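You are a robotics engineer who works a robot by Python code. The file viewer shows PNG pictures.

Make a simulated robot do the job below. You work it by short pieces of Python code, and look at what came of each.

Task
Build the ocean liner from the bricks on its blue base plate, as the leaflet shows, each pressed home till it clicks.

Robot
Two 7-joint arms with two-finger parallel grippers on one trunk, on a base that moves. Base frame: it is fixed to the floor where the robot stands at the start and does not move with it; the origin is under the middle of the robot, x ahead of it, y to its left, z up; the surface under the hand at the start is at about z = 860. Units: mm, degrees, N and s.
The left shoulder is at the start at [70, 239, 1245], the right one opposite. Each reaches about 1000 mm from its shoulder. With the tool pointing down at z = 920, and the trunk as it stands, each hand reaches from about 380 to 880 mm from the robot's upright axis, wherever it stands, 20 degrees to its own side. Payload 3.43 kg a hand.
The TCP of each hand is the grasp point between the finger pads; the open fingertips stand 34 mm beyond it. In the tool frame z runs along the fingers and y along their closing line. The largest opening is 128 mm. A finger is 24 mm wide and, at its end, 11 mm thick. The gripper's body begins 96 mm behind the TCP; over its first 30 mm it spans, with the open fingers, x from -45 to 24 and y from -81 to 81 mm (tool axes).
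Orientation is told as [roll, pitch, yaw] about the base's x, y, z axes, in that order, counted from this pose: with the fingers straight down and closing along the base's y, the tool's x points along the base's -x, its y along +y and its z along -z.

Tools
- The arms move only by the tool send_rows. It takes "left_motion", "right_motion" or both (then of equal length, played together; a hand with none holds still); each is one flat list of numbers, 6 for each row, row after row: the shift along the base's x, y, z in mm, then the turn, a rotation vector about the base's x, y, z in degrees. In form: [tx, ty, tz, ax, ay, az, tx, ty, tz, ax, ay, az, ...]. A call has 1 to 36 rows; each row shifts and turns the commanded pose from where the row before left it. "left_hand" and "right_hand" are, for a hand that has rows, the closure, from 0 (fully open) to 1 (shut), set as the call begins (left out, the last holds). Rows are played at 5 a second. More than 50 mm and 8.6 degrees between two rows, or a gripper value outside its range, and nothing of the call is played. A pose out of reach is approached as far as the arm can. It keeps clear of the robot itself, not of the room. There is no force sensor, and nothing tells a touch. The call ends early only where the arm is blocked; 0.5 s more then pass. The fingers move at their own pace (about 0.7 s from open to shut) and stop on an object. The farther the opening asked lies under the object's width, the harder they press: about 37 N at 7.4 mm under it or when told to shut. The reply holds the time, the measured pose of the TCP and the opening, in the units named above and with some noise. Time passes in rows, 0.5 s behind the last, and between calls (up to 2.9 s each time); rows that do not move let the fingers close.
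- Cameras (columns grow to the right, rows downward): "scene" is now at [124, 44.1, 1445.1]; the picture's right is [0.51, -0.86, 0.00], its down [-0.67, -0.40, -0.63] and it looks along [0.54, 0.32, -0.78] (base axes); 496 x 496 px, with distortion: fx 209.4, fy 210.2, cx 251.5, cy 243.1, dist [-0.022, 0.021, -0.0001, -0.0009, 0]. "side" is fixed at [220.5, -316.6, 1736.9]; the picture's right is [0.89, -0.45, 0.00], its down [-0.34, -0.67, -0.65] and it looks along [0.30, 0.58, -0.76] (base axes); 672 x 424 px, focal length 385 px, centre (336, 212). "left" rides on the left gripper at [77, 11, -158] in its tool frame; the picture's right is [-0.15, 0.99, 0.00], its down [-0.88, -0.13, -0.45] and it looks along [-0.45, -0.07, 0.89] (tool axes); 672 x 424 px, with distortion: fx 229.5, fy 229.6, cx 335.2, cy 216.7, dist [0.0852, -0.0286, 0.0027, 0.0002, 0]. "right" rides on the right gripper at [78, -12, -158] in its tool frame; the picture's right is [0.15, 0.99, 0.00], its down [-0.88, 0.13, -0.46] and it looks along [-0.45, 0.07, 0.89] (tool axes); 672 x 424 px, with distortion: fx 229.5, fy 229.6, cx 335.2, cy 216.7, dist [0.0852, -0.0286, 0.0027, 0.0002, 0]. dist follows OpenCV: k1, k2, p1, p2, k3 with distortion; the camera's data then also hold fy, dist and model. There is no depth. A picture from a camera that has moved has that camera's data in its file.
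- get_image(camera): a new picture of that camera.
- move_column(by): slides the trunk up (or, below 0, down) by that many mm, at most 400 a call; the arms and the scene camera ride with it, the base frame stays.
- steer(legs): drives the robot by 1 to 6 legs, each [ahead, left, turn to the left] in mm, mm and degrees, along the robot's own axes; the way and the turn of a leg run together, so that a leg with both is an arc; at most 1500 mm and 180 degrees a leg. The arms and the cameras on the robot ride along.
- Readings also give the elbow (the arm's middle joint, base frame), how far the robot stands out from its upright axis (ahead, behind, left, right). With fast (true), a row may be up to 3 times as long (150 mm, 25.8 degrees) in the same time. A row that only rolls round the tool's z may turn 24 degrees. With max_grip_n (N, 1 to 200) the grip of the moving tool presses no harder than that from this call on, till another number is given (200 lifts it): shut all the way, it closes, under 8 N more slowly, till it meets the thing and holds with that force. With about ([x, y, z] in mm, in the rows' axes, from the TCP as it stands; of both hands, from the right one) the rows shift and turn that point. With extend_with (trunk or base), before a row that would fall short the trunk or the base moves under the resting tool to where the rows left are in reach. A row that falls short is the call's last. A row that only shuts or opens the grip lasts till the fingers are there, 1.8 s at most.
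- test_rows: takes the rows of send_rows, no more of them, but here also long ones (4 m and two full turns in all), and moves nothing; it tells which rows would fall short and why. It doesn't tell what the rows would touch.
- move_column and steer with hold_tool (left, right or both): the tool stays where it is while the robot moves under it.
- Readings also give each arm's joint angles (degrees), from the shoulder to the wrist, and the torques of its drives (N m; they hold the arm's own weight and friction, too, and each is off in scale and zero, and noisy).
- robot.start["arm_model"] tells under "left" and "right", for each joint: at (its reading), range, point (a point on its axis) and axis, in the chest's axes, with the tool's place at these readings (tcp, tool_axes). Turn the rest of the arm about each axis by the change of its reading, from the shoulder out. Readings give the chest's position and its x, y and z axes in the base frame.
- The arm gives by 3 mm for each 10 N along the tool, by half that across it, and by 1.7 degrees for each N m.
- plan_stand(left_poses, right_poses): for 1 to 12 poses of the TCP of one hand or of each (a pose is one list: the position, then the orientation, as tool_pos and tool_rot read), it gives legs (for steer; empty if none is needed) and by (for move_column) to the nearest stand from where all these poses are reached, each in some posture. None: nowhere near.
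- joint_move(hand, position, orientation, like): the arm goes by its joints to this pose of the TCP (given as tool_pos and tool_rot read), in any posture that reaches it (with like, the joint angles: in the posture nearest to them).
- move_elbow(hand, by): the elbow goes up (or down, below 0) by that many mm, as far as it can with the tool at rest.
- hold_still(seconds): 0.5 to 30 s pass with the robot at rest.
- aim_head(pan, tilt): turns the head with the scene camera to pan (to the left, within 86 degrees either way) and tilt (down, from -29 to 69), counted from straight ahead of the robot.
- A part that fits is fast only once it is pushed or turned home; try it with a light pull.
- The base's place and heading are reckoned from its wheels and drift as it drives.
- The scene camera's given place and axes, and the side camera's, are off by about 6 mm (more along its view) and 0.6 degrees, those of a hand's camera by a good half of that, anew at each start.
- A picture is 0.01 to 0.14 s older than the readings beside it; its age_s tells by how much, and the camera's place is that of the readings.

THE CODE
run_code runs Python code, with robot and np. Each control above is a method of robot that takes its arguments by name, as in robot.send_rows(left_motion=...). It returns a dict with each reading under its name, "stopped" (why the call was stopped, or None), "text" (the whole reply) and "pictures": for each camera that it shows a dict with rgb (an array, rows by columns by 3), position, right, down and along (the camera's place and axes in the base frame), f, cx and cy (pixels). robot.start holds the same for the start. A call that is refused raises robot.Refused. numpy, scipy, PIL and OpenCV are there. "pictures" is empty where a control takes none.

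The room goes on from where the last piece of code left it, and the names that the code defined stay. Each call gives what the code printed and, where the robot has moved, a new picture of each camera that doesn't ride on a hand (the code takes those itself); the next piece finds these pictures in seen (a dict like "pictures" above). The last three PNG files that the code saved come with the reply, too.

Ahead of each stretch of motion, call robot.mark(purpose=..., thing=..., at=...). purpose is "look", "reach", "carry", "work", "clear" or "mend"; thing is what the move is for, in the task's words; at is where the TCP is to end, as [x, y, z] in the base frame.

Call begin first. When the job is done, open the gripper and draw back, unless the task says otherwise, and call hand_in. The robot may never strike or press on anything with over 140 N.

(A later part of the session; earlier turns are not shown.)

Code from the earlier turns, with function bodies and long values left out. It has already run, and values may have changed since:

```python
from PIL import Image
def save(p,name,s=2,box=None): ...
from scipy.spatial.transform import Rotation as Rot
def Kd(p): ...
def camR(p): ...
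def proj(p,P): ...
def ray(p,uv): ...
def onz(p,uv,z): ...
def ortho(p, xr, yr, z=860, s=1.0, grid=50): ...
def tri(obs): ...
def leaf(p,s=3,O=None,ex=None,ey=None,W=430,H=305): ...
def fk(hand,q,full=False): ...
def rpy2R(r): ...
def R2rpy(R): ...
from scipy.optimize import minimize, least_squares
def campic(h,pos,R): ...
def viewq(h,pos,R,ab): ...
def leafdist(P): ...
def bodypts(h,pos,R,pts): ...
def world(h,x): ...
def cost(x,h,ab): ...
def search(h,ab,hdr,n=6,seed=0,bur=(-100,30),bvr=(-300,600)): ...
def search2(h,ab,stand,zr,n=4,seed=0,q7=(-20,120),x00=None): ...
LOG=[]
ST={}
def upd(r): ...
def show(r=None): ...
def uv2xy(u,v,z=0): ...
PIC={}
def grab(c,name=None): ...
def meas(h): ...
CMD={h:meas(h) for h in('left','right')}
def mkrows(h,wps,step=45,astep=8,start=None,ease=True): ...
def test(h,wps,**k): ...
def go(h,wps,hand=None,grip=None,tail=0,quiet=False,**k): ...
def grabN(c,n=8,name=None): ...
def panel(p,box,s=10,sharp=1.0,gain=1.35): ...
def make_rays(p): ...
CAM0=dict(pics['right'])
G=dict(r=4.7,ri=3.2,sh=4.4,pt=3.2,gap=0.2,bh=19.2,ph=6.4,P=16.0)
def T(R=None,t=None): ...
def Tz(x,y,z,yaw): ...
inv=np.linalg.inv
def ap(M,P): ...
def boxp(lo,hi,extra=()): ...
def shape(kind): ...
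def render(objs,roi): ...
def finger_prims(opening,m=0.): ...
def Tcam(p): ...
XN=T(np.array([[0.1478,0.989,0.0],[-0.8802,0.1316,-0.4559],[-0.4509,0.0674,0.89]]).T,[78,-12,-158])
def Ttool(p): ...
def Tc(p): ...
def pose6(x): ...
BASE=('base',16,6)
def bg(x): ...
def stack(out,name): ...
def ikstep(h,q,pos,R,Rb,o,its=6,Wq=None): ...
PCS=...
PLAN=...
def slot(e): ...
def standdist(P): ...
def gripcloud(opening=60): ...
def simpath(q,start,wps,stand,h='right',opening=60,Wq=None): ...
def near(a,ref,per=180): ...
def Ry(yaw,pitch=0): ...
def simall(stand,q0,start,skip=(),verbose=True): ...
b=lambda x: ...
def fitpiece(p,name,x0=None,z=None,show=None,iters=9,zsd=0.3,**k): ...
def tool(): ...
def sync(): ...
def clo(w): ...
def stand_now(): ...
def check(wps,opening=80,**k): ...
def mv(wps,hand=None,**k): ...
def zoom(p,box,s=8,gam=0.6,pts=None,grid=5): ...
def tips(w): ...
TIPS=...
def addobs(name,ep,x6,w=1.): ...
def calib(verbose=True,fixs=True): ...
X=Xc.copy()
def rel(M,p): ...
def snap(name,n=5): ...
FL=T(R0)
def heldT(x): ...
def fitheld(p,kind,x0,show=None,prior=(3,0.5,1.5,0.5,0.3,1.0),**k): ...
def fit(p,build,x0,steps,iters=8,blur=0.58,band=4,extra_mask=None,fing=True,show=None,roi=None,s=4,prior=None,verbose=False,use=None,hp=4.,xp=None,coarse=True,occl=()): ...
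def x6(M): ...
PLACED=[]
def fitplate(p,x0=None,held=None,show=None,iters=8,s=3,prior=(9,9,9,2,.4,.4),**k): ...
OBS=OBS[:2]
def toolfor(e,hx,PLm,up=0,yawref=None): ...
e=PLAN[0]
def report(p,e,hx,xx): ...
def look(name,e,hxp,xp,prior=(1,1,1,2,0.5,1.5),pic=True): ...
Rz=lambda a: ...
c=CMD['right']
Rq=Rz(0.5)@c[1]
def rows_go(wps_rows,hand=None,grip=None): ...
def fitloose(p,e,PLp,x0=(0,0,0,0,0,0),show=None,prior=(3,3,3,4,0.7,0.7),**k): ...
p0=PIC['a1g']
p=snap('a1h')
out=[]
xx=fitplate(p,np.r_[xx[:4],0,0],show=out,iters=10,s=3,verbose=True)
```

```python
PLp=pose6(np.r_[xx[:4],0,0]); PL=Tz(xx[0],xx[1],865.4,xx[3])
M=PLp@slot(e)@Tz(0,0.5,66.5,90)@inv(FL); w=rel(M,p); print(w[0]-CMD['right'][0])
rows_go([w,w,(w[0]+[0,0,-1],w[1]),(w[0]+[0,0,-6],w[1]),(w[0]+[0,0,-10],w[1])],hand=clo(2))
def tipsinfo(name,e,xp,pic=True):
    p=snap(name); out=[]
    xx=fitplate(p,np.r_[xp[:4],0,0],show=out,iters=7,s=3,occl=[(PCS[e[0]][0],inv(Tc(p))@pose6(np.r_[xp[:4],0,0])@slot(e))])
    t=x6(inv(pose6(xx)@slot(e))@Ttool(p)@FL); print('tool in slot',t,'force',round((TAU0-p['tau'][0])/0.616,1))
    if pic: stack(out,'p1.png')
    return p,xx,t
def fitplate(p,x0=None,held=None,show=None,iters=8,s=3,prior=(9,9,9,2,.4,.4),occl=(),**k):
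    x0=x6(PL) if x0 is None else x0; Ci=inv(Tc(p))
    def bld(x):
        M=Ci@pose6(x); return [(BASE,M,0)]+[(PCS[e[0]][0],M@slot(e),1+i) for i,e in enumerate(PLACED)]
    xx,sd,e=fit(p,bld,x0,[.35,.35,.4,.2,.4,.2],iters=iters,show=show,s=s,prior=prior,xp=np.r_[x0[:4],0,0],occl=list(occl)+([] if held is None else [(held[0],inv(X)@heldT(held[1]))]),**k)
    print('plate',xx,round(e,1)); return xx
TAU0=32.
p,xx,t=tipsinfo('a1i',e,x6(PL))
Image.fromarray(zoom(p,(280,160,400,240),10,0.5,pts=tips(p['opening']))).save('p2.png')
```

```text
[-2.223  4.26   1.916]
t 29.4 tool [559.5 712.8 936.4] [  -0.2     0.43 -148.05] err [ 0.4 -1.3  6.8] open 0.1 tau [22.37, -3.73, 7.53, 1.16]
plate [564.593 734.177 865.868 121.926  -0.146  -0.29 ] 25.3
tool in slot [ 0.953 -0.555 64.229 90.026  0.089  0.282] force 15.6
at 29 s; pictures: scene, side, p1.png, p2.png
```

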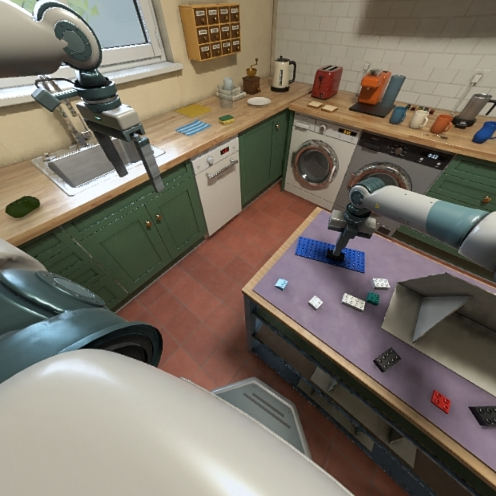

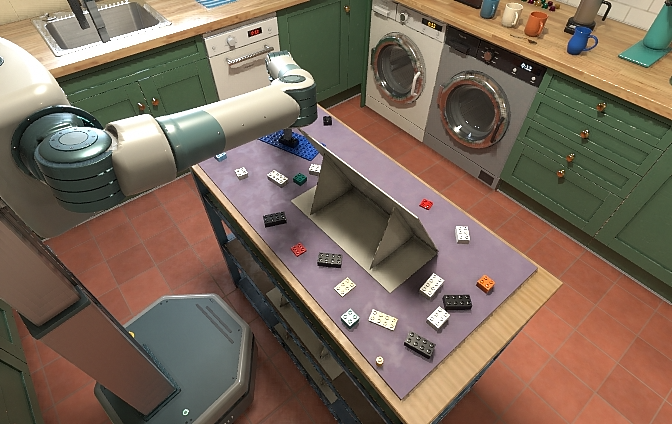

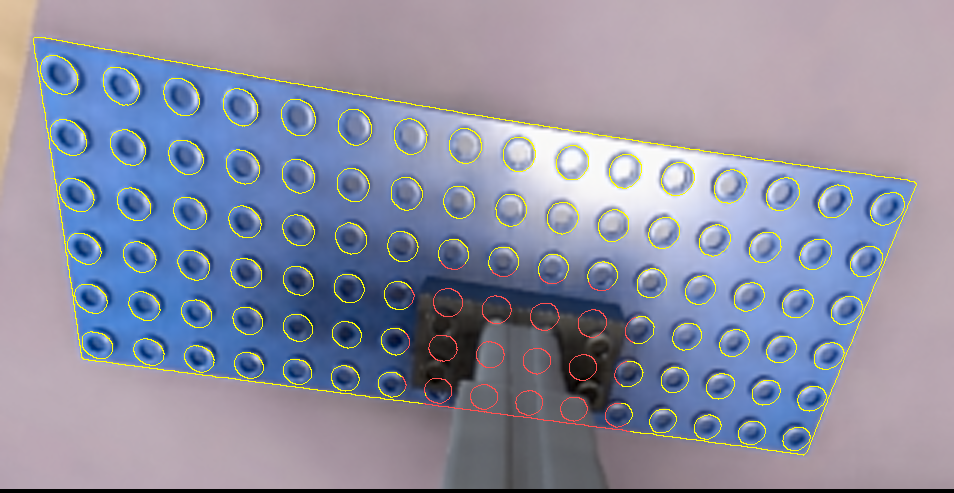

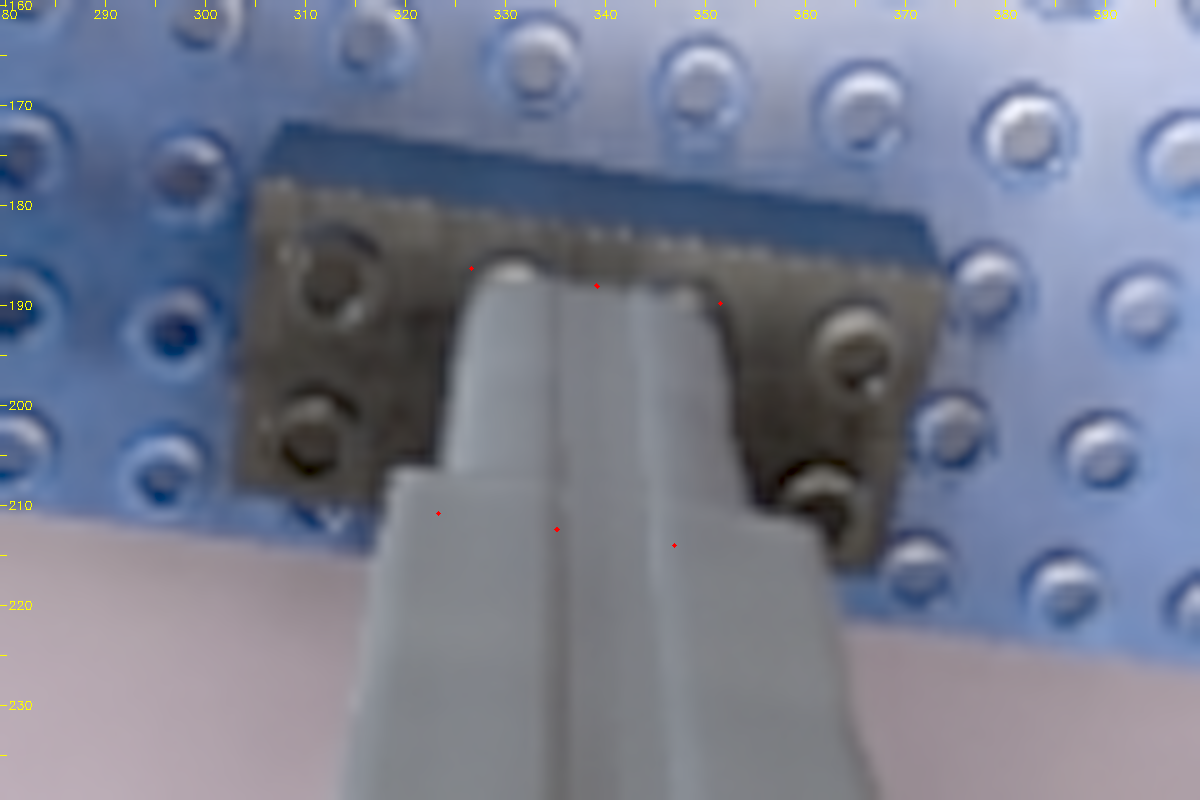

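```python
t0_=t[2]
for dz in (14,6,6):
    c=CMD['right']; n=max(1,int(np.ceil(dz/7)))
    rows_go([(c[0]-[0,0,dz*(k+1)/n],c[1]) for k in range(n)])
    p,xx,t=tipsinfo('a1j',e,xx)
    if t[2]<t0_-1.2: break
```

```text
t 30.4 tool [559.6 713.5 932.2] [  -0.05    0.33 -148.02] err [ 0.6 -0.6 16.7] open 0.1 tau [6.85, -2.19, -3.15, 0.2]
plate [564.581 734.569 864.901 121.978  -0.124  -0.259] 25.4
tool in slot [ 1.08  -0.771 61.039 90.005  0.209  0.209] force 40.8
at 30 s; pictures: scene, side, p1.png
```

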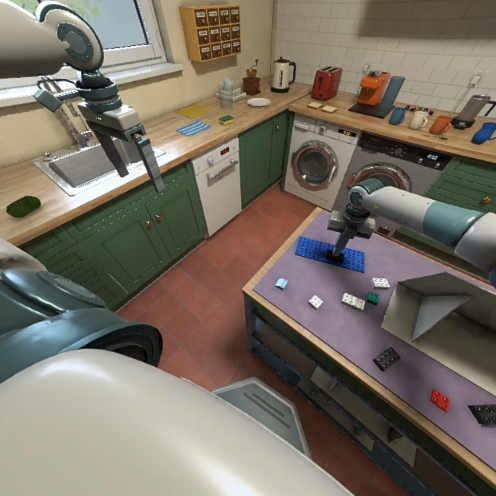

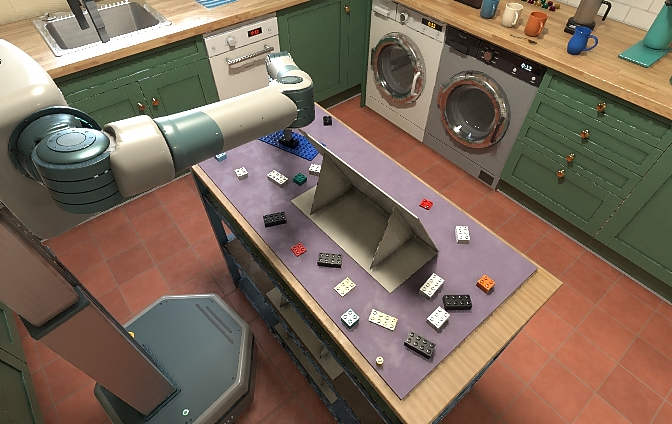

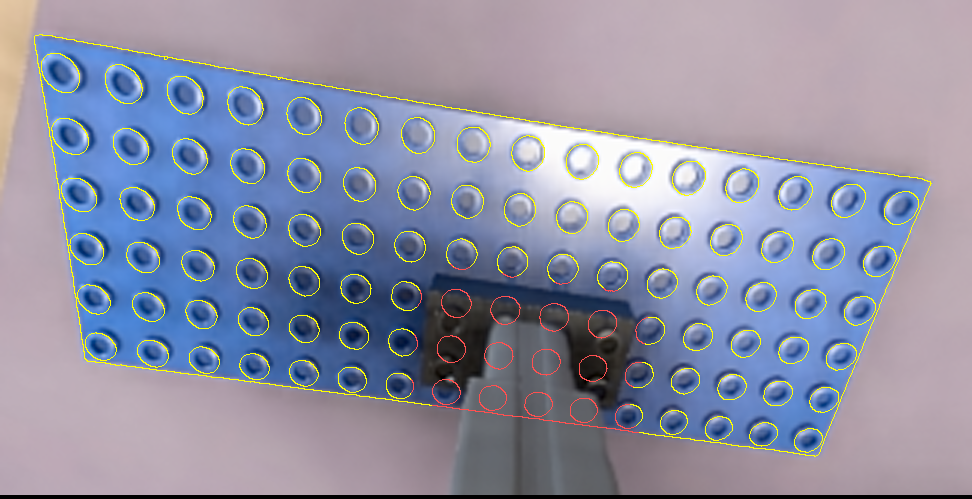

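```python
Xold=X.copy(); G['sh']=4.4
def calib(verbose=True):
    eps=sorted(set(o[1] for o in OBS))
    def mk(v): return T(Rot.from_rotvec(np.radians(v[3:6])).as_matrix()@XN[:3,:3],XN[:3,3]+v[:3])
    def res(v,pr=False):
        Xc=mk(v); r=[v[:2]/2.5,[(v[2]-DZC)/0.05],v[3:6]/0.35,[(v[6]-12)/0.7,v[7]/3]]
        for w,sy,sx,uv in TIPS:
            d=proj(CAM0,ap(inv(Xc),[sx*v[6],sy*(w+v[7])/2,34]))-uv; r.append(d/0.4)
            if pr and verbose>1: print('tip',np.round(d,2))
        for name,ep,M,wt in OBS:
            Pm=Ttool(PIC[name])@Xc@M; k=9+3*eps.index(ep)
            D=Tz(v[k],v[k+1],v[8],v[k+2]); dp=Pm[:3,3]-D[:3,3]; dr=np.degrees(Rot.from_matrix(Pm[:3,:3]@D[:3,:3].T).as_rotvec())
            r+=[dp/1.0*wt,dr/0.15*wt]
            if pr: print(name,np.round(dp,2),np.round(dr,2))
        return np.concatenate(r)
    v0=np.r_[np.zeros(6),12,0,867,np.tile([565,730,121.7],len(eps))]
    s=least_squares(res,v0)
    if verbose: res(s.x,True); print(np.round(s.x,3))
    return mk(s.x),s.x
DZC=(Xold[2,3]-XN[2,3])-3.35
addobs('a1j',3,xx); PLc=inv(Tc(p))@pose6(xx)
Xc,v=calib(2); X=Xc.copy()
xx=x6(Tc(p)@PLc); ZT=v[8]; PL=Tz(xx[0],xx[1],ZT,xx[3]); print(xx,'tool in slot',x6(inv(pose6(xx)@slot(e))@Ttool(p)@FL))
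PLACED.append(e); TAU0=32.
# unload, open, come down round the brick
c=CMD['right']; up=c[0]+[0,0,23]
rows_go([(c[0]+[0,0,12],c[1]),(up,c[1])])
p=snap('a1k'); out=[]; xx=fitplate(p,np.r_[xx[:4],0,0],show=out,iters=7,s=3); fitloose(p,e,pose6(xx),show=out,s=5); stack(out,'p1.png')
print('tool in slot',x6(inv(pose6(xx)@slot(e))@Ttool(p)@FL))
```

```text
tip [0.07 0.09]
tip [0.04 0.26]
tip [ 0.29 -0.05]
tip [-0.1   0.02]
tip [0.15 0.17]
tip [-0.32 -0.11]
tip [ 0.03 -0.12]
tip [-0.24 -0.23]
leafA2 [-0.54 -0.23  0.04] [0.12 0.15 0.03]
r1 [ 1.67  0.69 -2.57] [ 0.72  0.47 -0.09]
c0 [0.19 0.46 0.21] [ 0.13  0.08 -0.08]
c1 [ 0.79 -0.22 -0.76] [-0.09 -0.1   0.06]
g1 [-0.03 -0.8  -0.17] [-0.03 -0.07 -0.01]
h1 [ 0.07 -0.04  0.52] [-0.2  -0.14 -0.04]
a1 [-1.03  0.6   0.74] [0.12 0.05 0.06]
a1j [-0.   -0.   -0.15] [0.2  0.06 0.  ]
[  3.423  -1.732  -2.301   0.104   0.072  -0.043  11.777   2.211 868.484 567.549 731.81  121.795 567.338 733.317 121.767 565.588 735.502 122.079]
[565.588 735.502 868.334 122.079  -0.056  -0.199] tool in slot [ 0.77   0.688 57.574 89.904  0.15   0.278]
t 31.4 tool [559.4 714.1 938.7] [  -0.18    0.3  -148.05] err [ 0.4 -0.   0.1] open 0.1 tau [31.14, -2.65, 13.05, -0.24]
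plate [566.088 736.744 868.997 121.992  -0.156  -0.242] 25.3
K1 against its seat [ 0.075  0.315 -0.761 -0.042  0.025  0.126] [0.145 0.064 0.421 0.142 0.357 0.468] 15.6
tool in slot [ 0.626  1.487 63.38  89.956  0.065  0.14 ]
at 31 s; pictures: scene, side, p1.png
```

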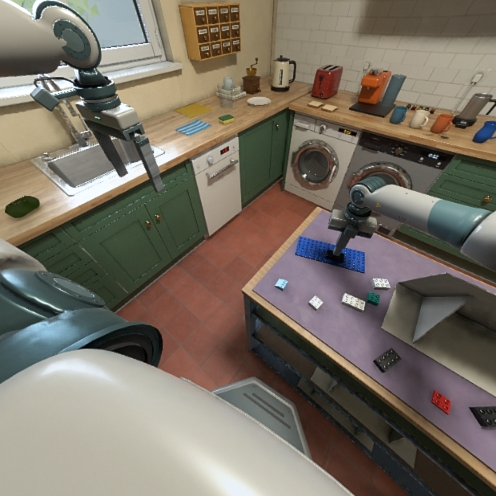

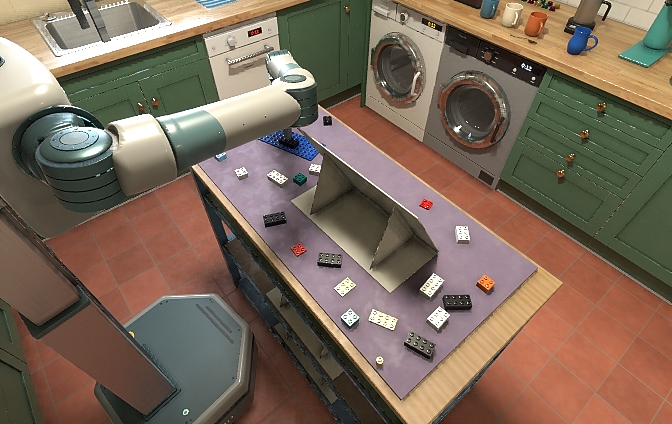

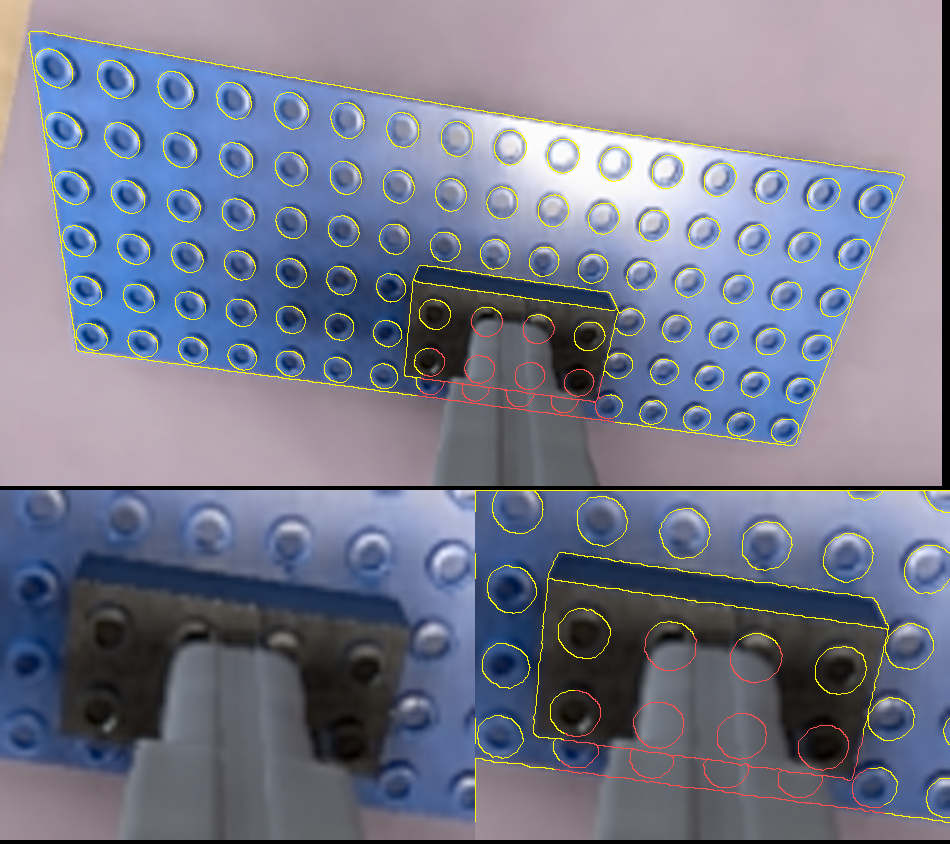

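```python
robot.mark(purpose='work',thing='check the first black brick with a light pull',at=[560,714,920])
M=pose6(np.r_[xx[:4],0,0])@slot(e)@Tz(0,0,43.5,90)@inv(FL); w=rel(M,p); c=CMD['right']
mid=np.r_[w[0][:2],c[0][2]]
rows_go([(mid,w[1]),(mid,w[1]),(mid,w[1]),((mid+w[0])/2,w[1]),w],hand=clo(75))
rows_go([w],hand=1.0)
p,xx,t=tipsinfo('a1l',e,xx,pic=False)
rows_go([(w[0]+[0,0,2.8],w[1])])
p,xx2,t2=tipsinfo('a1m',e,xx)
for n,x_ in (('a1l',xx),('a1m',xx2)):
    w_=fitpiece(PIC[n],'Wa',(589+x_[0]-565.6,542+x_[1]-735.5,-43.3),z=868.5,zsd=3,iters=10); print(n,'plate minus Wa',x_[:3]-w_[:3])
```

```text
t 33.1 tool [559.8 712.8 918. ] [   0.01   -0.36 -148.01] err [-0.9 -1.9 -0.8] open 75.0 tau [31.78, -2.08, 12.36, 1.43]
t 34.2 tool [559.5 713.  917.8] [   0.03   -0.39 -148.02] err [-1.1 -1.8 -0.9] open 62.3 tau [32.55, -1.72, 11.32, 0.41]
plate [564.689 735.08  869.173 122.087  -0.005  -0.123] 26.0
tool in slot [ 0.11   0.105 42.3   89.896  0.153 -0.392] force -0.9
t 34.9 tool [560.1 714.3 920.4] [   0.1    -0.42 -148.08] err [-0.5 -0.4 -1.2] open 62.3 tau [32.38, -1.84, 12.6, 1.17]
plate [565.279 736.371 871.712 122.023   0.014  -0.046] 26.4
tool in slot [ 0.1    0.097 42.298 89.895  0.144 -0.409] force -0.6
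Wa [589.338 541.369 868.886 -43.215] [0.032 0.194 0.162 0.072] 19.1
a1l plate minus Wa [-24.649 193.711   0.286]
Wa [589.501 542.788 869.733 -43.467] [0.035 0.212 0.176 0.08 ] 21.2
a1m plate minus Wa [-24.222 193.584   1.979]
at 35 s; pictures: scene, side, p1.png
```

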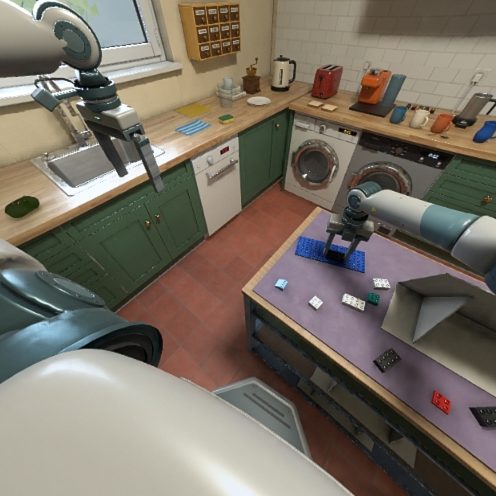

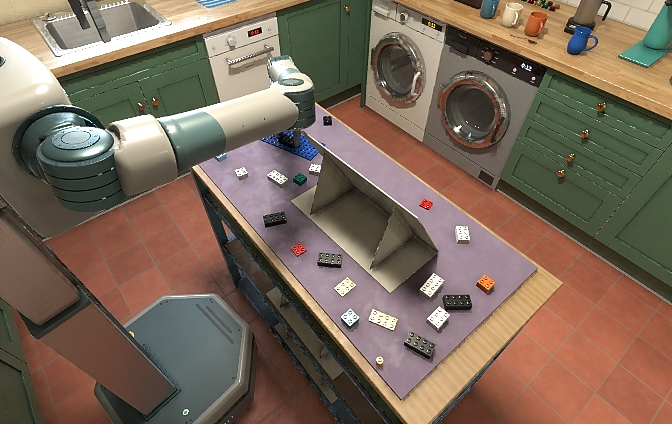

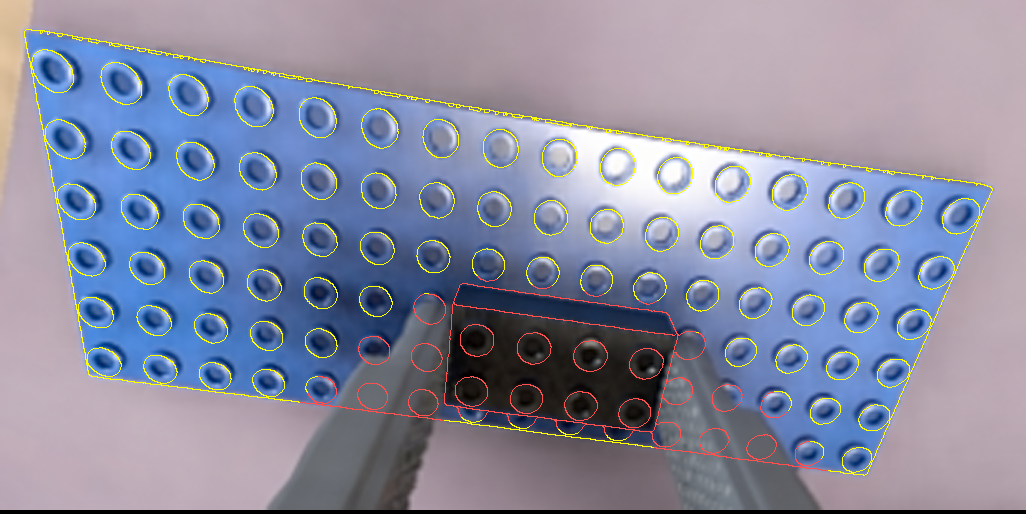

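```python
PL=Tz(564.7,735.1,ZT,122.07)
c=CMD['right']
rows_go([(c[0]-[0,0,2.8],c[1])])
def width(e):
    k=PCS[e[0]][0]; along=(e[5]=='i')==(e[4]==0)
    return (k[1] if along else k[2])*16-0.2
def hoverpose(name,yaw,pitch=0,h=50):
    k,x,y,hd=PCS[name]; R=Ry(yaw,pitch); return (np.array([x,y,ZT+h])-34*R[:,2],R)
robot.mark(purpose='clear',thing='first black 2x4 brick',at=[560,713,950])
c=CMD['right']; rows_go([c,(c[0]+[0,0,8],c[1]),(c[0]+[0,0,30],c[1])],hand=clo(80))
PCS['K2']=(PCS['K2'][0],386,405,-11)
hv=hoverpose('K2',-101)
robot.mark(purpose='reach',thing='second black 2x4 brick (step 2)',at=[386,405,911])
W=[(uv2xy(640,550,965),Ry(-140)),(uv2xy(510,470,965),Ry(-120)),(uv2xy(472,370,960),Ry(-107)),hv]
check(W)
```

```text
t 35.7 tool [559.7 714.4 918.1] [  -0.01   -0.39 -148.08] err [-0.9 -0.3 -0.7] open 62.3 tau [32.6, -1.57, 12.32, 0.6]
t 37.0 tool [559.9 713.6 947.4] [  -0.     -0.4  -148.11] err [-0.8 -1.1 -1.3] open 80.4 tau [31.4, -3.29, 13.32, 0.66]
sim [  87.   48. -113.  134. -110.   74.   32.] {'err': np.float64(0.0), 'grip': 59, 'arm': 50, 'jm': (10, 4), 'n': 10, 'elb': array([ 481.,  -18., 1293.])}
10 rows: every row is in reach
at 37 s; pictures: scene, side
```

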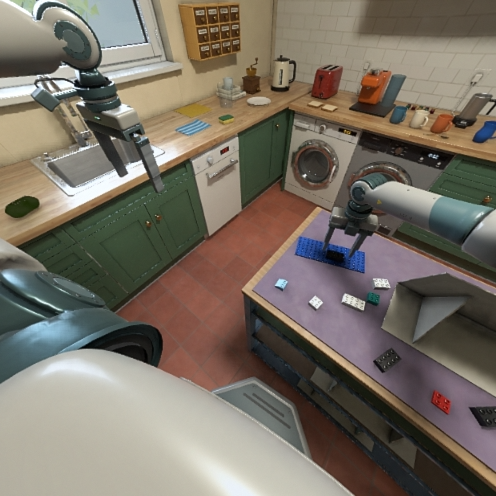

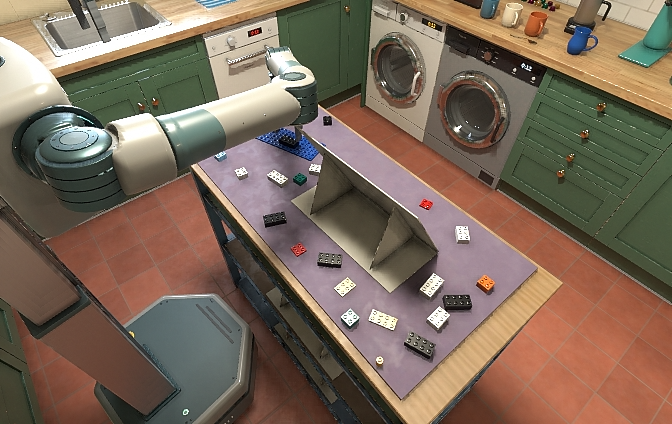

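```python
mv(W)
def zloc(p):
    """table height in this picture's frame: the implied tool height is evened out with the reading"""
    return ZT+0.45*(Ttool(p)[2,3]-p['tool_pos'][2]-0.4)
def findpiece(p,name,guess=None,show=None,rng=5,yawrng=0,s=4):
    kind,x,y,hd=PCS[name]
    if guess is not None: x,y,hd=guess
    z=zloc(p); Ci=inv(Tc(p)); bld=lambda v:[(kind,Ci@Tz(*v),0)]
    uv=proj(CAM0,ap(Ci@Tz(x,y,z,hd),[[a*kind[1]*8,b*kind[2]*8,c] for a in(-1,1) for b in(-1,1) for c in(0,24)]))
    roi=tuple(int(v) for v in np.r_[np.maximum(uv.min(0)-rng-10,0),np.minimum(uv.max(0)+rng+10,[672,424])])
    st=[.4,.4,.6,.8 if kind[0]!='round' else 1e-3]; pr=[20,20,0.5,30 if kind[0]!='round' else 1e-3]
    cand=[]
    for dx in np.arange(-rng,rng+.1,2.5):
        for dy in np.arange(-rng,rng+.1,2.5):
            for da in np.arange(-yawrng,yawrng+.1,5):
                v=[x+dx,y+dy,z,hd+da]; cand.append((fit(p,bld,v,st,iters=1,band=25,roi=roi,blur=1.0,hp=8)[2],v))
    cand.sort(key=lambda t:t[0])
    v,sd,er=fit(p,bld,cand[0][1],st,iters=10,prior=pr,roi=roi,show=show,s=s)
    print(name,v,sd,round(er,1),'moved',np.round([v[0]-x,v[1]-y,v[3]-hd],1)); PCS[name]=(kind,v[0],v[1],v[3]); return v
p=snap('k2h'); save(p,'right.png',1.5); out=[]
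v=findpiece(p,'K2',show=out); stack(out,'p1.png')
```

```text
t 39.6 tool [385.9 406.1 951.7] [  -0.34    0.23 -100.83] err [-0.1  1.1 -0.8] [0.29 0.29 0.17] read [-1.1  2.6 -1.9] open 80.4 q [  88.   47. -115.  134. -110.   72.   32.] elb [ 481.  -17. 1302.]
K2 [391.105 407.59  869.76  -10.763] [0.062 0.098 0.305 0.101] 21.4 moved [5.1 2.6 0.2]
at 40 s; pictures: scene, side, right.png, p1.png
```

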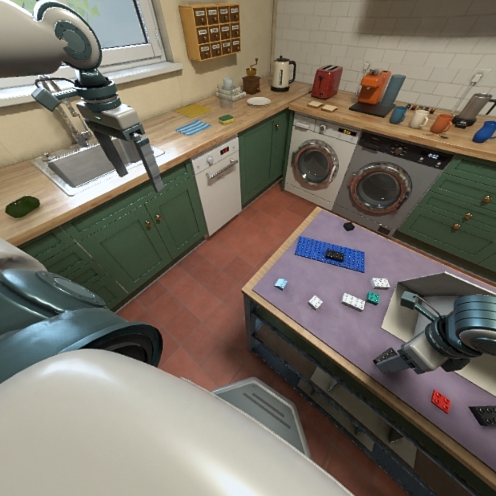

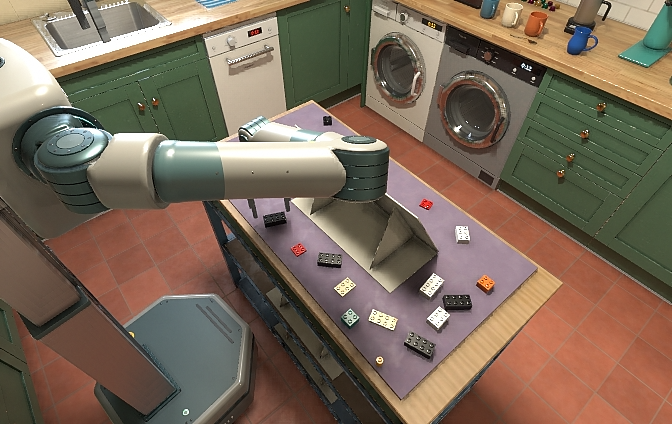

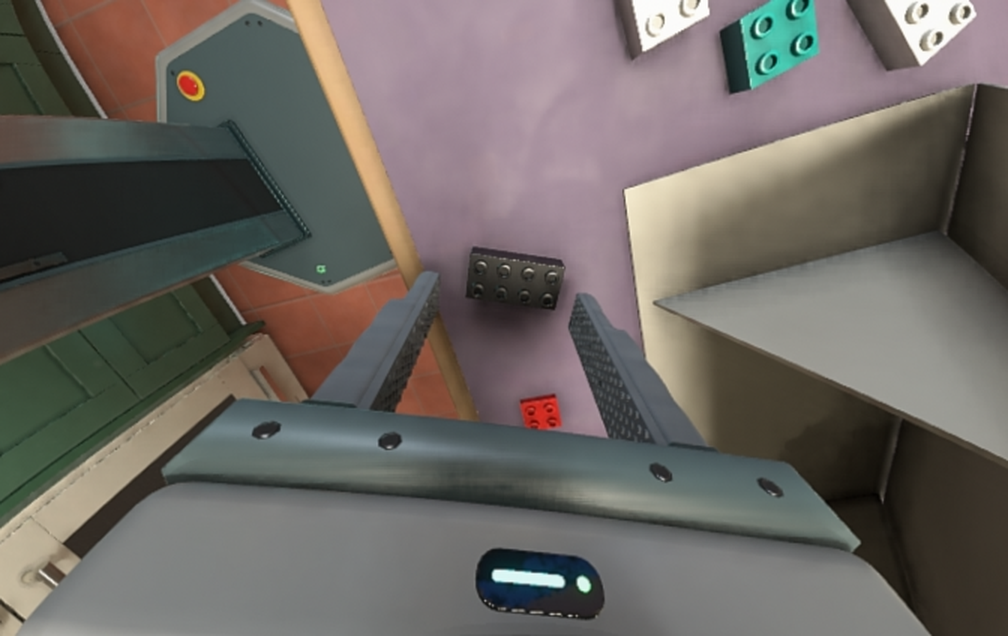

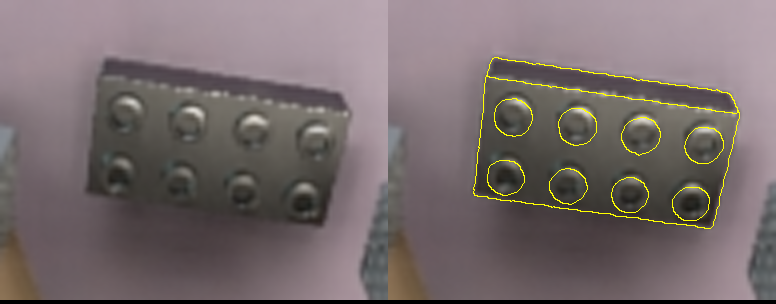

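```python
HX={}
def grasp(e,p,v,yawref,tip=8.5,pitch=0,off=0,show=None,grip=None,mid=22):
    name=e[0]; kind=PCS[name][0]; along=(e[5]=='i')==(e[4]==0)
    yaw=yawref if kind[0]=='round' else near(v[3]-(90 if along else 0),yawref,90 if kind[1]==kind[2] else 180)
    R=Ry(yaw,pitch); xh=Rz(yaw)[:,0]
    M=T(R,np.array([v[0],v[1],v[2]+tip])+off*xh-34*R[:,2]); w=rel(M,p)
    c=CMD['right']; d=c[0][2]-w[0][2]
    rows_go([(w[0]-R[:,2]*d*0.72,w[1]),(w[0]-R[:,2]*d*0.3,w[1]),(w[0]-R[:,2]*d*0.06,w[1]),w])
    rows_go([w],hand=1.0,grip=grip)
    return heldfit(e,v,show)
def heldfit(e,v,show=None):
    name=e[0]; kind=PCS[name][0]
    q=snap(name+'_held'); x0=x6(inv(FL)@inv(Ttool(q))@Tz(v[0],v[1],zloc(q),v[3])); x0[1]=-0.1
    st=x0.copy()
    if kind[0]!='round': st[3]=(x0[3]+near(0,x0[3],90))/2
    hx=fitheld(q,kind,st,prior=(3,0.3,0.5,2 if kind[0]!='round' else 1e-3,0.25,0.25),show=show,s=5,iters=10)
    print('expected',x0); HX[name]=hx; return hx
def hoverslot(e,hx,yawref,up=10,off=(0,0)):
    M=toolfor(e,hx,PL,up,yawref); d=PL[:3,:3]@np.array([off[0],off[1],0.])
    return (M[:3,3]+d+[0.5,0.5,0.7],M[:3,:3])
def atslot(e,hx,name=None,show=None,prior=(0.7,0.3,0.25,0.7,0.25,0.25),xp=None):
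    global PL
    p=snap(name or e[0]+'_hover'); kind=PCS[e[0]][0]; out=[] if show is None else show
    if kind[0]=='round': prior=prior[:3]+(1e-3,)+prior[4:]
    h2=fitheld(p,kind,hx,prior=prior,show=out,s=4,iters=7,coarse=False)
    xx=fitplate(p,xp,held=(kind,h2),show=out,iters=10 if xp is None else 7,s=2.5 if False else 2)
    r=report(p,e,h2,xx); PL=Tz(xx[0],xx[1],ZT,xx[3])
    if show is None: stack(out,'p1.png')
    return p,h2,xx,r
e=PLAN[1]; out=[]
hx=grasp(e,p,v,-101,show=out)
hv=hoverslot(e,hx,-148,off=(0,-4))
robot.mark(purpose='carry',thing='second black 2x4 brick (step 2)',at=list(np.round(hv[0]-[0,0,7])))
c=CMD['right']
W=[(c[0]+[0,0,35],c[1]),(uv2xy(475,370,962),Ry(-107)),(uv2xy(515,470,968),Ry(-120)),(uv2xy(660,555,968),Ry(-141)),(hv[0]+[0,0,36],hv[1]),hv]
check(W,opening=64)
stack(out,'p1.png')
```

```text
t 40.8 tool [390.2 407.8 911.8] [   0.1    -0.04 -100.84] err [-0.9  1.3 -1.2] open 80.4 tau [20.98, 0.35, 10.96, 3.38]
t 41.7 tool [391.2 406.9 913. ] [   0.16   -0.2  -100.86] err [ 0.   0.5 -0. ] open 62.3 tau [21.26, -2.42, 11.98, 3.45]
held [ -1.163  -0.04  -43.531  89.902  -0.896   0.229] [0.082 0.077 0.239 0.091 0.145 0.194] 15.5
expected [ -0.792  -0.1   -44.515  90.093   0.198   0.157]
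sim [  81.    2. -101.   54.  -92.   75.   42.] {'err': np.float64(0.0), 'grip': 55, 'arm': 41, 'jm': (12, 4), 'n': 13, 'elb': array([ 553.,  304., 1248.])}
13 rows: every row is in reach
at 42 s; pictures: scene, side, p1.png
```

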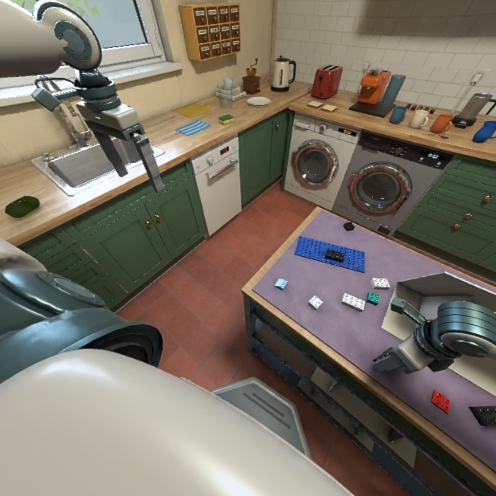

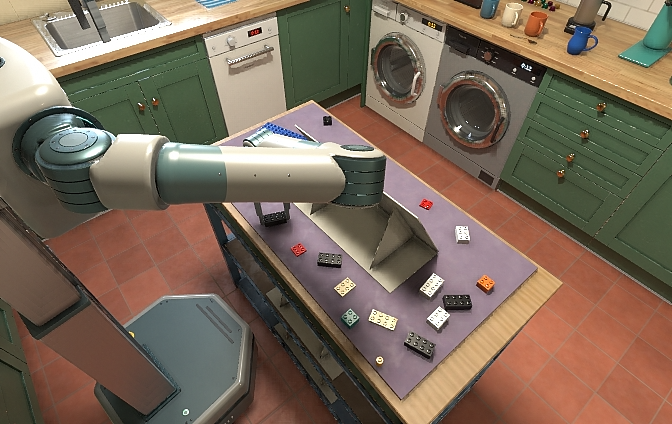

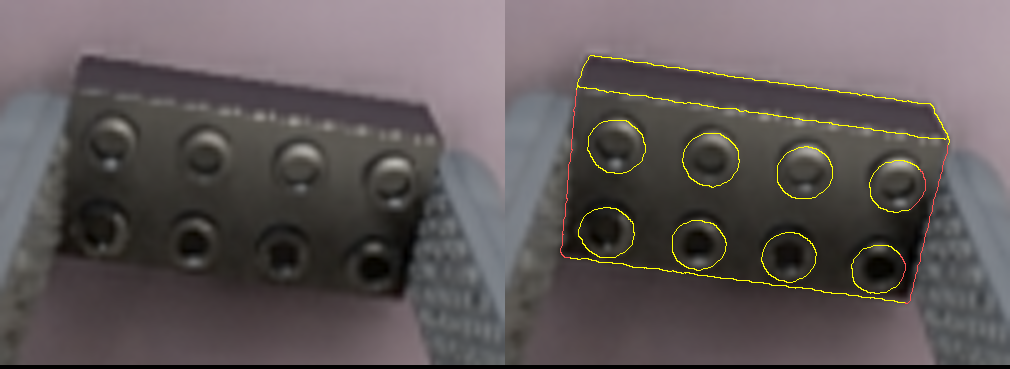

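```python
def heldfit(e,v,show=None):
    name=e[0]; kind=PCS[name][0]
    q=snap(name+'_held'); x0=x6(inv(FL)@inv(Ttool(q))@Tz(v[0],v[1],zloc(q),v[3])); x0[1]=-0.1
    st=x0.copy()
    if kind[0]!='round': st[3]=(x0[3]+near(0,x0[3],90))/2
    hx=fitheld(q,kind,st,prior=(3,0.3,0.5,2 if kind[0]!='round' else 1e-3,0.02,0.02),show=show,s=5,iters=10)
    print('expected',x0); HX[name]=hx; return hx
hx=heldfit(e,v)
hv=hoverslot(e,hx,-148,off=(0,-4))
W=[(c[0]+[0,0,35],c[1]),(uv2xy(475,370,962),Ry(-107)),(uv2xy(515,470,968),Ry(-120)),(uv2xy(660,555,968),Ry(-141)),(hv[0]+[0,0,36],hv[1]),hv]
mv(W,step=42)
p,h2,xx,r=atslot(e,hx,prior=(0.7,0.3,0.15,0.7,0.02,0.02))
```

```text
held [ -1.148  -0.038 -43.95   89.919   0.188   0.157] [0.086 0.055 0.246 0.075 0.02  0.02 ] 16.3
expected [ -0.792  -0.1   -44.515  90.093   0.198   0.157]
t 44.9 tool [591.  734.1 926. ] [  -0.02   -0.03 -147.7 ] err [ 1.2  1.9 -3.5] [ 0.24 -0.04  0.15] read [0.8 1.4 0.7] open 62.3 q [  80.    2. -100.   52.  -92.   76.   40.] elb [ 549.  306. 1248.]
held [ -1.412   0.084 -43.939  90.242   0.188   0.157] [0.081 0.077 0.144 0.154 0.02  0.02 ] 10.9
plate [564.941 736.212 869.558 122.101  -0.006  -0.115] 19.4
piece against its seat: dx,dy,dz,yaw,roll,pitch [ 0.31 -6.33  6.16  0.45  0.16  0.06]
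at 45 s; pictures: scene, side, p1.png
```

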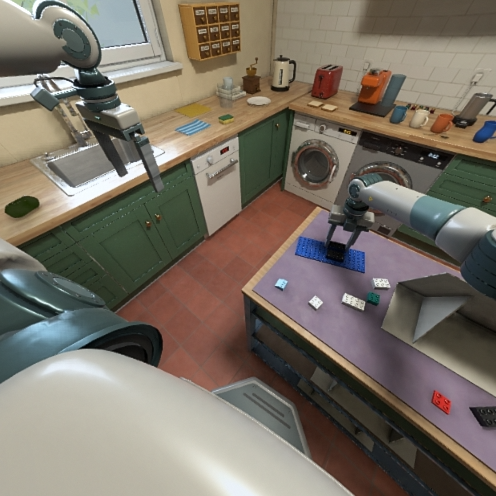

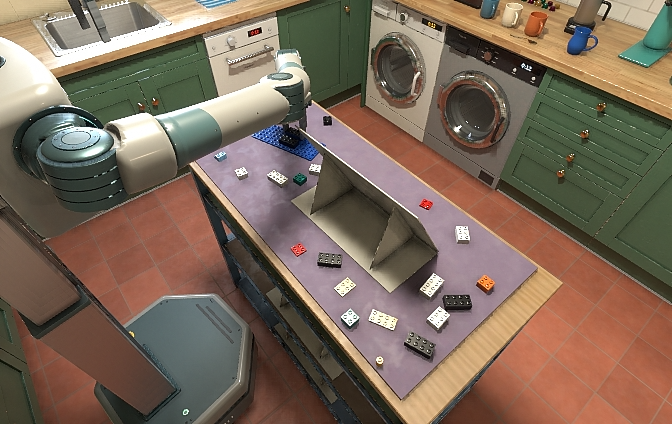

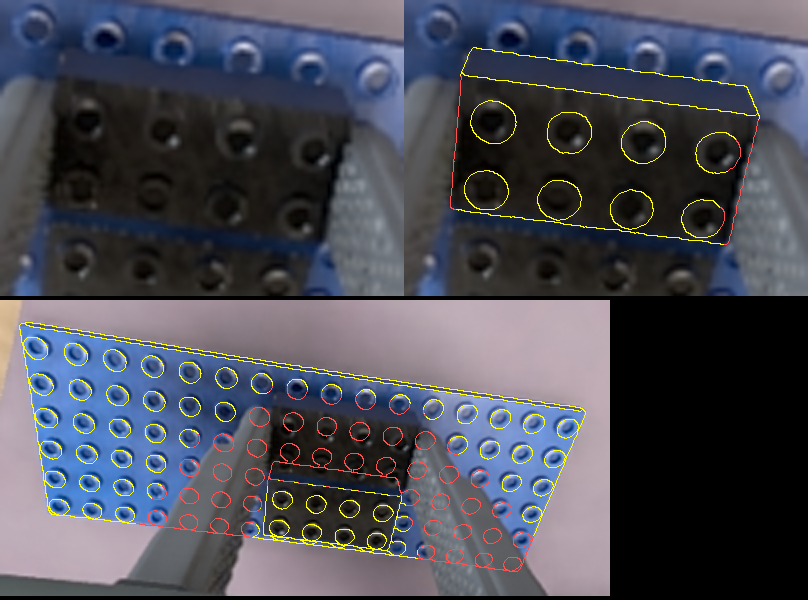

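```python
def seat(e,p,hx,xx,yawref,lat=7.5,down=1.8):
    """sideways at 'lat' above the seat, then down onto the studs"""
    PLp=pose6(np.r_[xx[:4],0,0])
    w=rel(toolfor(e,hx,PLp,0,yawref),p)
    rows_go([(w[0]+[0,0,lat],w[1]),(w[0]+[0,0,lat-1.5],w[1]),(w[0]+[0,0,(lat-1.5+down)/2],w[1]),(w[0]+[0,0,down],w[1])])
    return w
hm=(hx+h2)/2
w=seat(e,p,hm,xx,-148)
p,h2,xx,r=atslot(e,hm,name='K2_rest',prior=(0.7,0.3,0.15,0.7,0.02,0.02),xp=x6(PL))
```

```text
t 46.0 tool [584.7 729.7 924. ] [   0.36   -0.38 -148.14] err [ 0.   0.9 -1.2] open 62.3 tau [32.35, -2.28, 11.54, -0.15]
held [ -1.289   0.187 -43.9    90.286   0.187   0.157] [0.07  0.069 0.143 0.133 0.02  0.02 ] 9.2
plate [564.997 735.119 869.396 121.955   0.008  -0.019] 19.9
piece against its seat: dx,dy,dz,yaw,roll,pitch [ 0.52  1.12  4.31  0.2  -0.19 -0.22]
at 46 s; pictures: scene, side, p1.png
```

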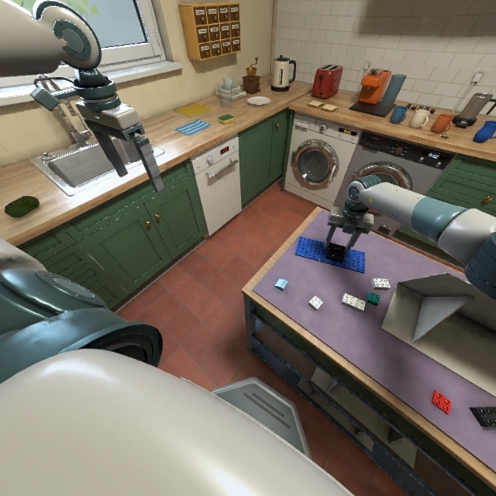

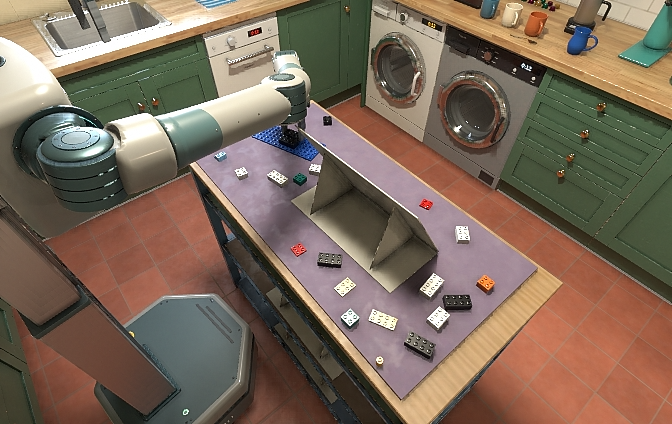

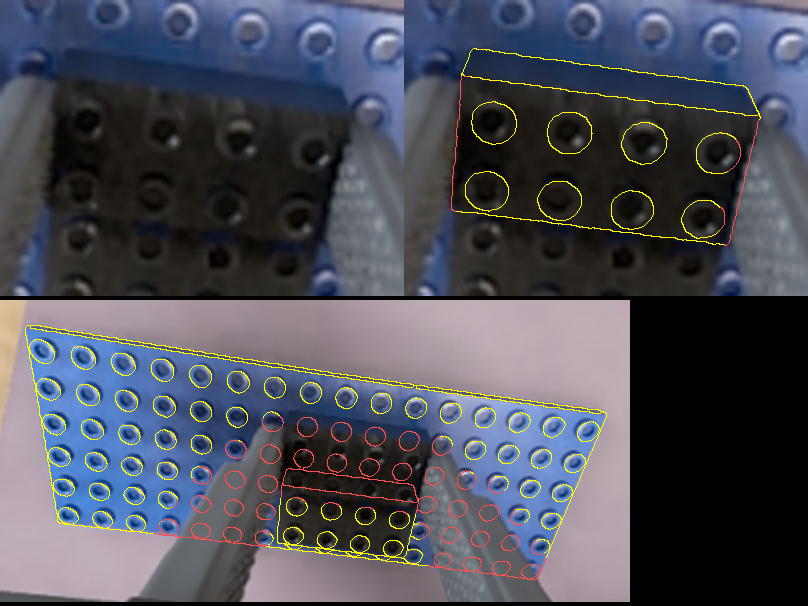

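```python
upd(robot.hold_still(seconds=0.5)); print(tool()[0],ST['right_joint torques'])
hm=(hm+h2)/2
p,h2,xx,r=atslot(e,hm,name='K2_rest',prior=(0.7,0.3,0.15,0.7,0.02,0.02),xp=x6(PL))
def nudge(e,p,hx,xx,yawref,down=2.0,lift=0.):
    PLp=pose6(np.r_[xx[:4],0,0]); w=rel(toolfor(e,hx,PLp,0,yawref),p); c=CMD['right']
    rows_go([(np.r_[w[0][:2],c[0][2]+lift],w[1]),(w[0]+[0,0,down],w[1])]); return w
w=nudge(e,p,hm,xx,-148,down=2.2,lift=0.5)
p,h2,xx,r=atslot(e,hm,name='K2_rest2',prior=(0.7,0.3,0.15,0.7,0.02,0.02),xp=x6(PL))
```

```text
[584.808 729.571 923.828] [31.24, -2.92, 11.83, 1.25, -0.05, 0.16, 0.28]
held [ -1.275   0.176 -43.895  90.351   0.186   0.157] [0.072 0.071 0.143 0.136 0.02  0.02 ] 9.7
plate [564.945 735.16  869.597 121.946   0.006  -0.036] 19.8
piece against its seat: dx,dy,dz,yaw,roll,pitch [ 0.29  1.13  3.94  0.27 -0.21 -0.25]
t 47.4 tool [585.5 728.5 921. ] [   0.07   -0.   -148.19] err [-0.3 -0.3 -2.5] open 62.3 tau [30.36, -2.46, 11.71, 0.37]
held [ -1.275   0.136 -43.891  90.216   0.186   0.157] [0.071 0.072 0.143 0.132 0.02  0.02 ] 9.5
plate [565.234 735.313 868.318 121.883   0.039  -0.131] 19.8
piece against its seat: dx,dy,dz,yaw,roll,pitch [-0.65  1.07  2.45  0.15  0.22 -0.04]
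at 47 s; pictures: scene, side, p1.png
```

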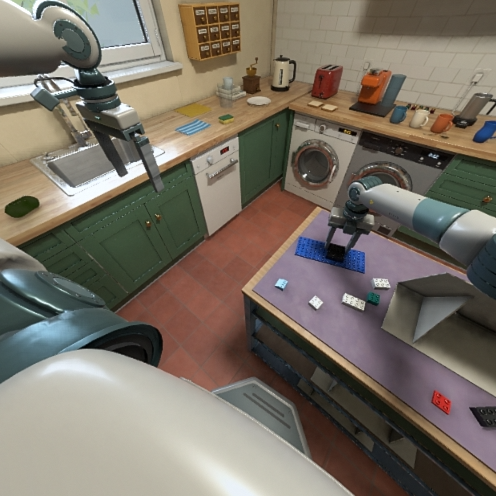

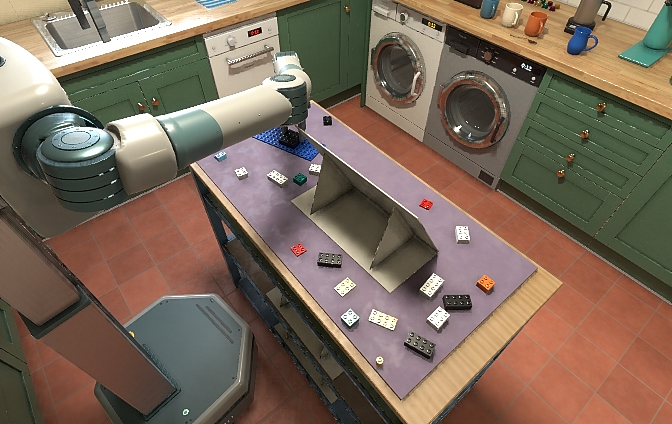

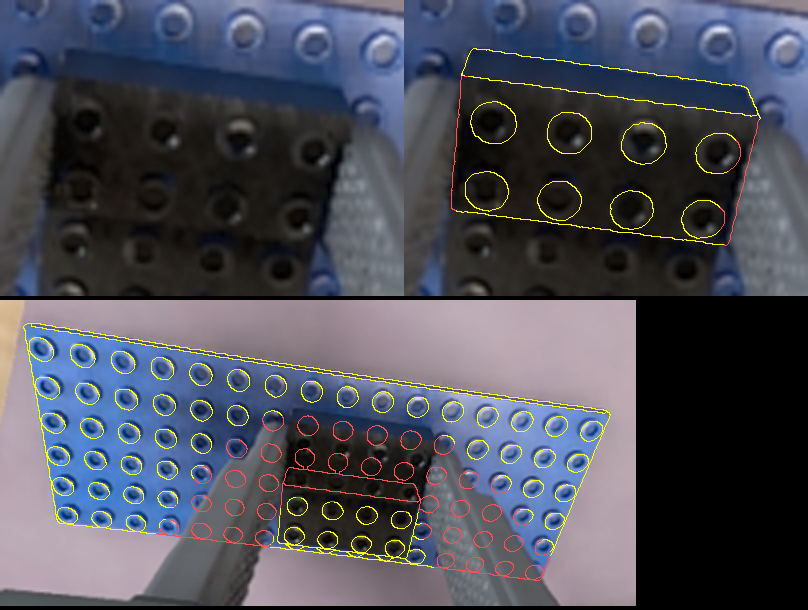

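```python
def shift(di,dj,dz=0,dyaw=0):
    c=CMD['right']; return (c[0]+PL[:3,:3]@np.array([di,dj,dz],float),Rz(dyaw)@c[1])
def height(e): return {'plate':G['ph']}.get(PCS[e[0]][0][0],G['bh'])
def release_up(e,tipz,extra=9):
    """open, and lift the tips (now tipz above the seat) to 4.5 mm above the resting piece's studs"""
    c=CMD['right']; dz=height(e)+G['sh']+3.2+4.5-tipz
    rows_go([c,(c[0]+[0,0,1.5],c[1]),(c[0]+[0,0,dz*0.6],c[1]),(c[0]+[0,0,dz],c[1])],hand=clo(width(e)+extra))
def lookloose(e,name=None,pic=True,dz=3.2):
    global PL
    p=snap(name or e[0]+'_loose'); out=[]; kind=PCS[e[0]][0]
    xx=fitplate(p,show=out,iters=9,s=2,occl=[(kind,inv(Tc(p))@PL@slot(e)@Tz(0,0,dz,0))]); PL=Tz(xx[0],xx[1],ZT,xx[3])
    l=fitloose(p,e,pose6(xx),(0,0,dz,0,0,0),prior=(3,3,0.05,4 if kind[0]!='round' else 1e-3,.02,.02),show=out,s=4)
    t=x6(inv(pose6(xx)@slot(e))@Ttool(p)@FL); print('tool in slot',t)
    if pic: stack(out,'p1.png')
    return p,xx,l,t
def toppress(e,p,xx,over=23,at=(0,0),nwait=3,pic=True):
    global PL,TAU0
    top=height(e)+G['sh']; Mt=Ttool(p); yaw=R2rpy(Mt[:3,:3])[2]
    P_=ap(pose6(np.r_[xx[:4],0,0])@slot(e),[at[0],at[1],top+34]); w=rel(T(Ry(yaw),P_),p); c=CMD['right']
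    TAU0=p['tau'][0]; z0=max(c[0][2]-w[0][2],7.)
    zs=[z0]*nwait+[3.0]+list(np.linspace(0,-over,int(np.ceil(over/7))+1)[1:]*1.0)
    zs=[z0]*nwait+[3.5,-2]+list(np.linspace(-2,-over,int(np.ceil((over-2)/7.5))+1)[1:])
    rows_go([(w[0]+[0,0,z],w[1]) for z in zs],hand=1.0)
    q,x2,t=tipsinfo(e[0]+'_press',e,xx,pic=pic); PL=Tz(x2[0],x2[1],ZT,x2[3])
    print('>>> piece stands',round(t[2]-34-top,2),'mm above its seat'); return q,x2,t,w
rows_go([shift(0.45,-0.8,0.2)])
release_up(e,3.2+9.1)
p,xx,l,t=lookloose(e)
```

```text
t 47.9 tool [587.1 728.  921.6] [   0.27   -0.07 -148.23] err [ 0.9 -1.7 -2.1] open 62.3 tau [32.19, -4.5, 11.98, 0.22]
t 49.4 tool [583.7 730.  940.6] [   0.24   -0.14 -148.19] err [-2.6  0.4 -2.1] open 72.3 tau [32.39, -3.91, 12.08, 0.53]
plate [563.913 735.896 869.637 121.913   0.018  -0.117] 20.3
K2 against its seat [-0.12  -0.904  3.204 -0.136  0.001  0.   ] [0.055 0.064 0.05  0.161 0.02  0.02 ] 12.1
tool in slot [ 0.712  2.351 64.636 89.9    0.358 -0.118]
at 49 s; pictures: scene, side, p1.png
```

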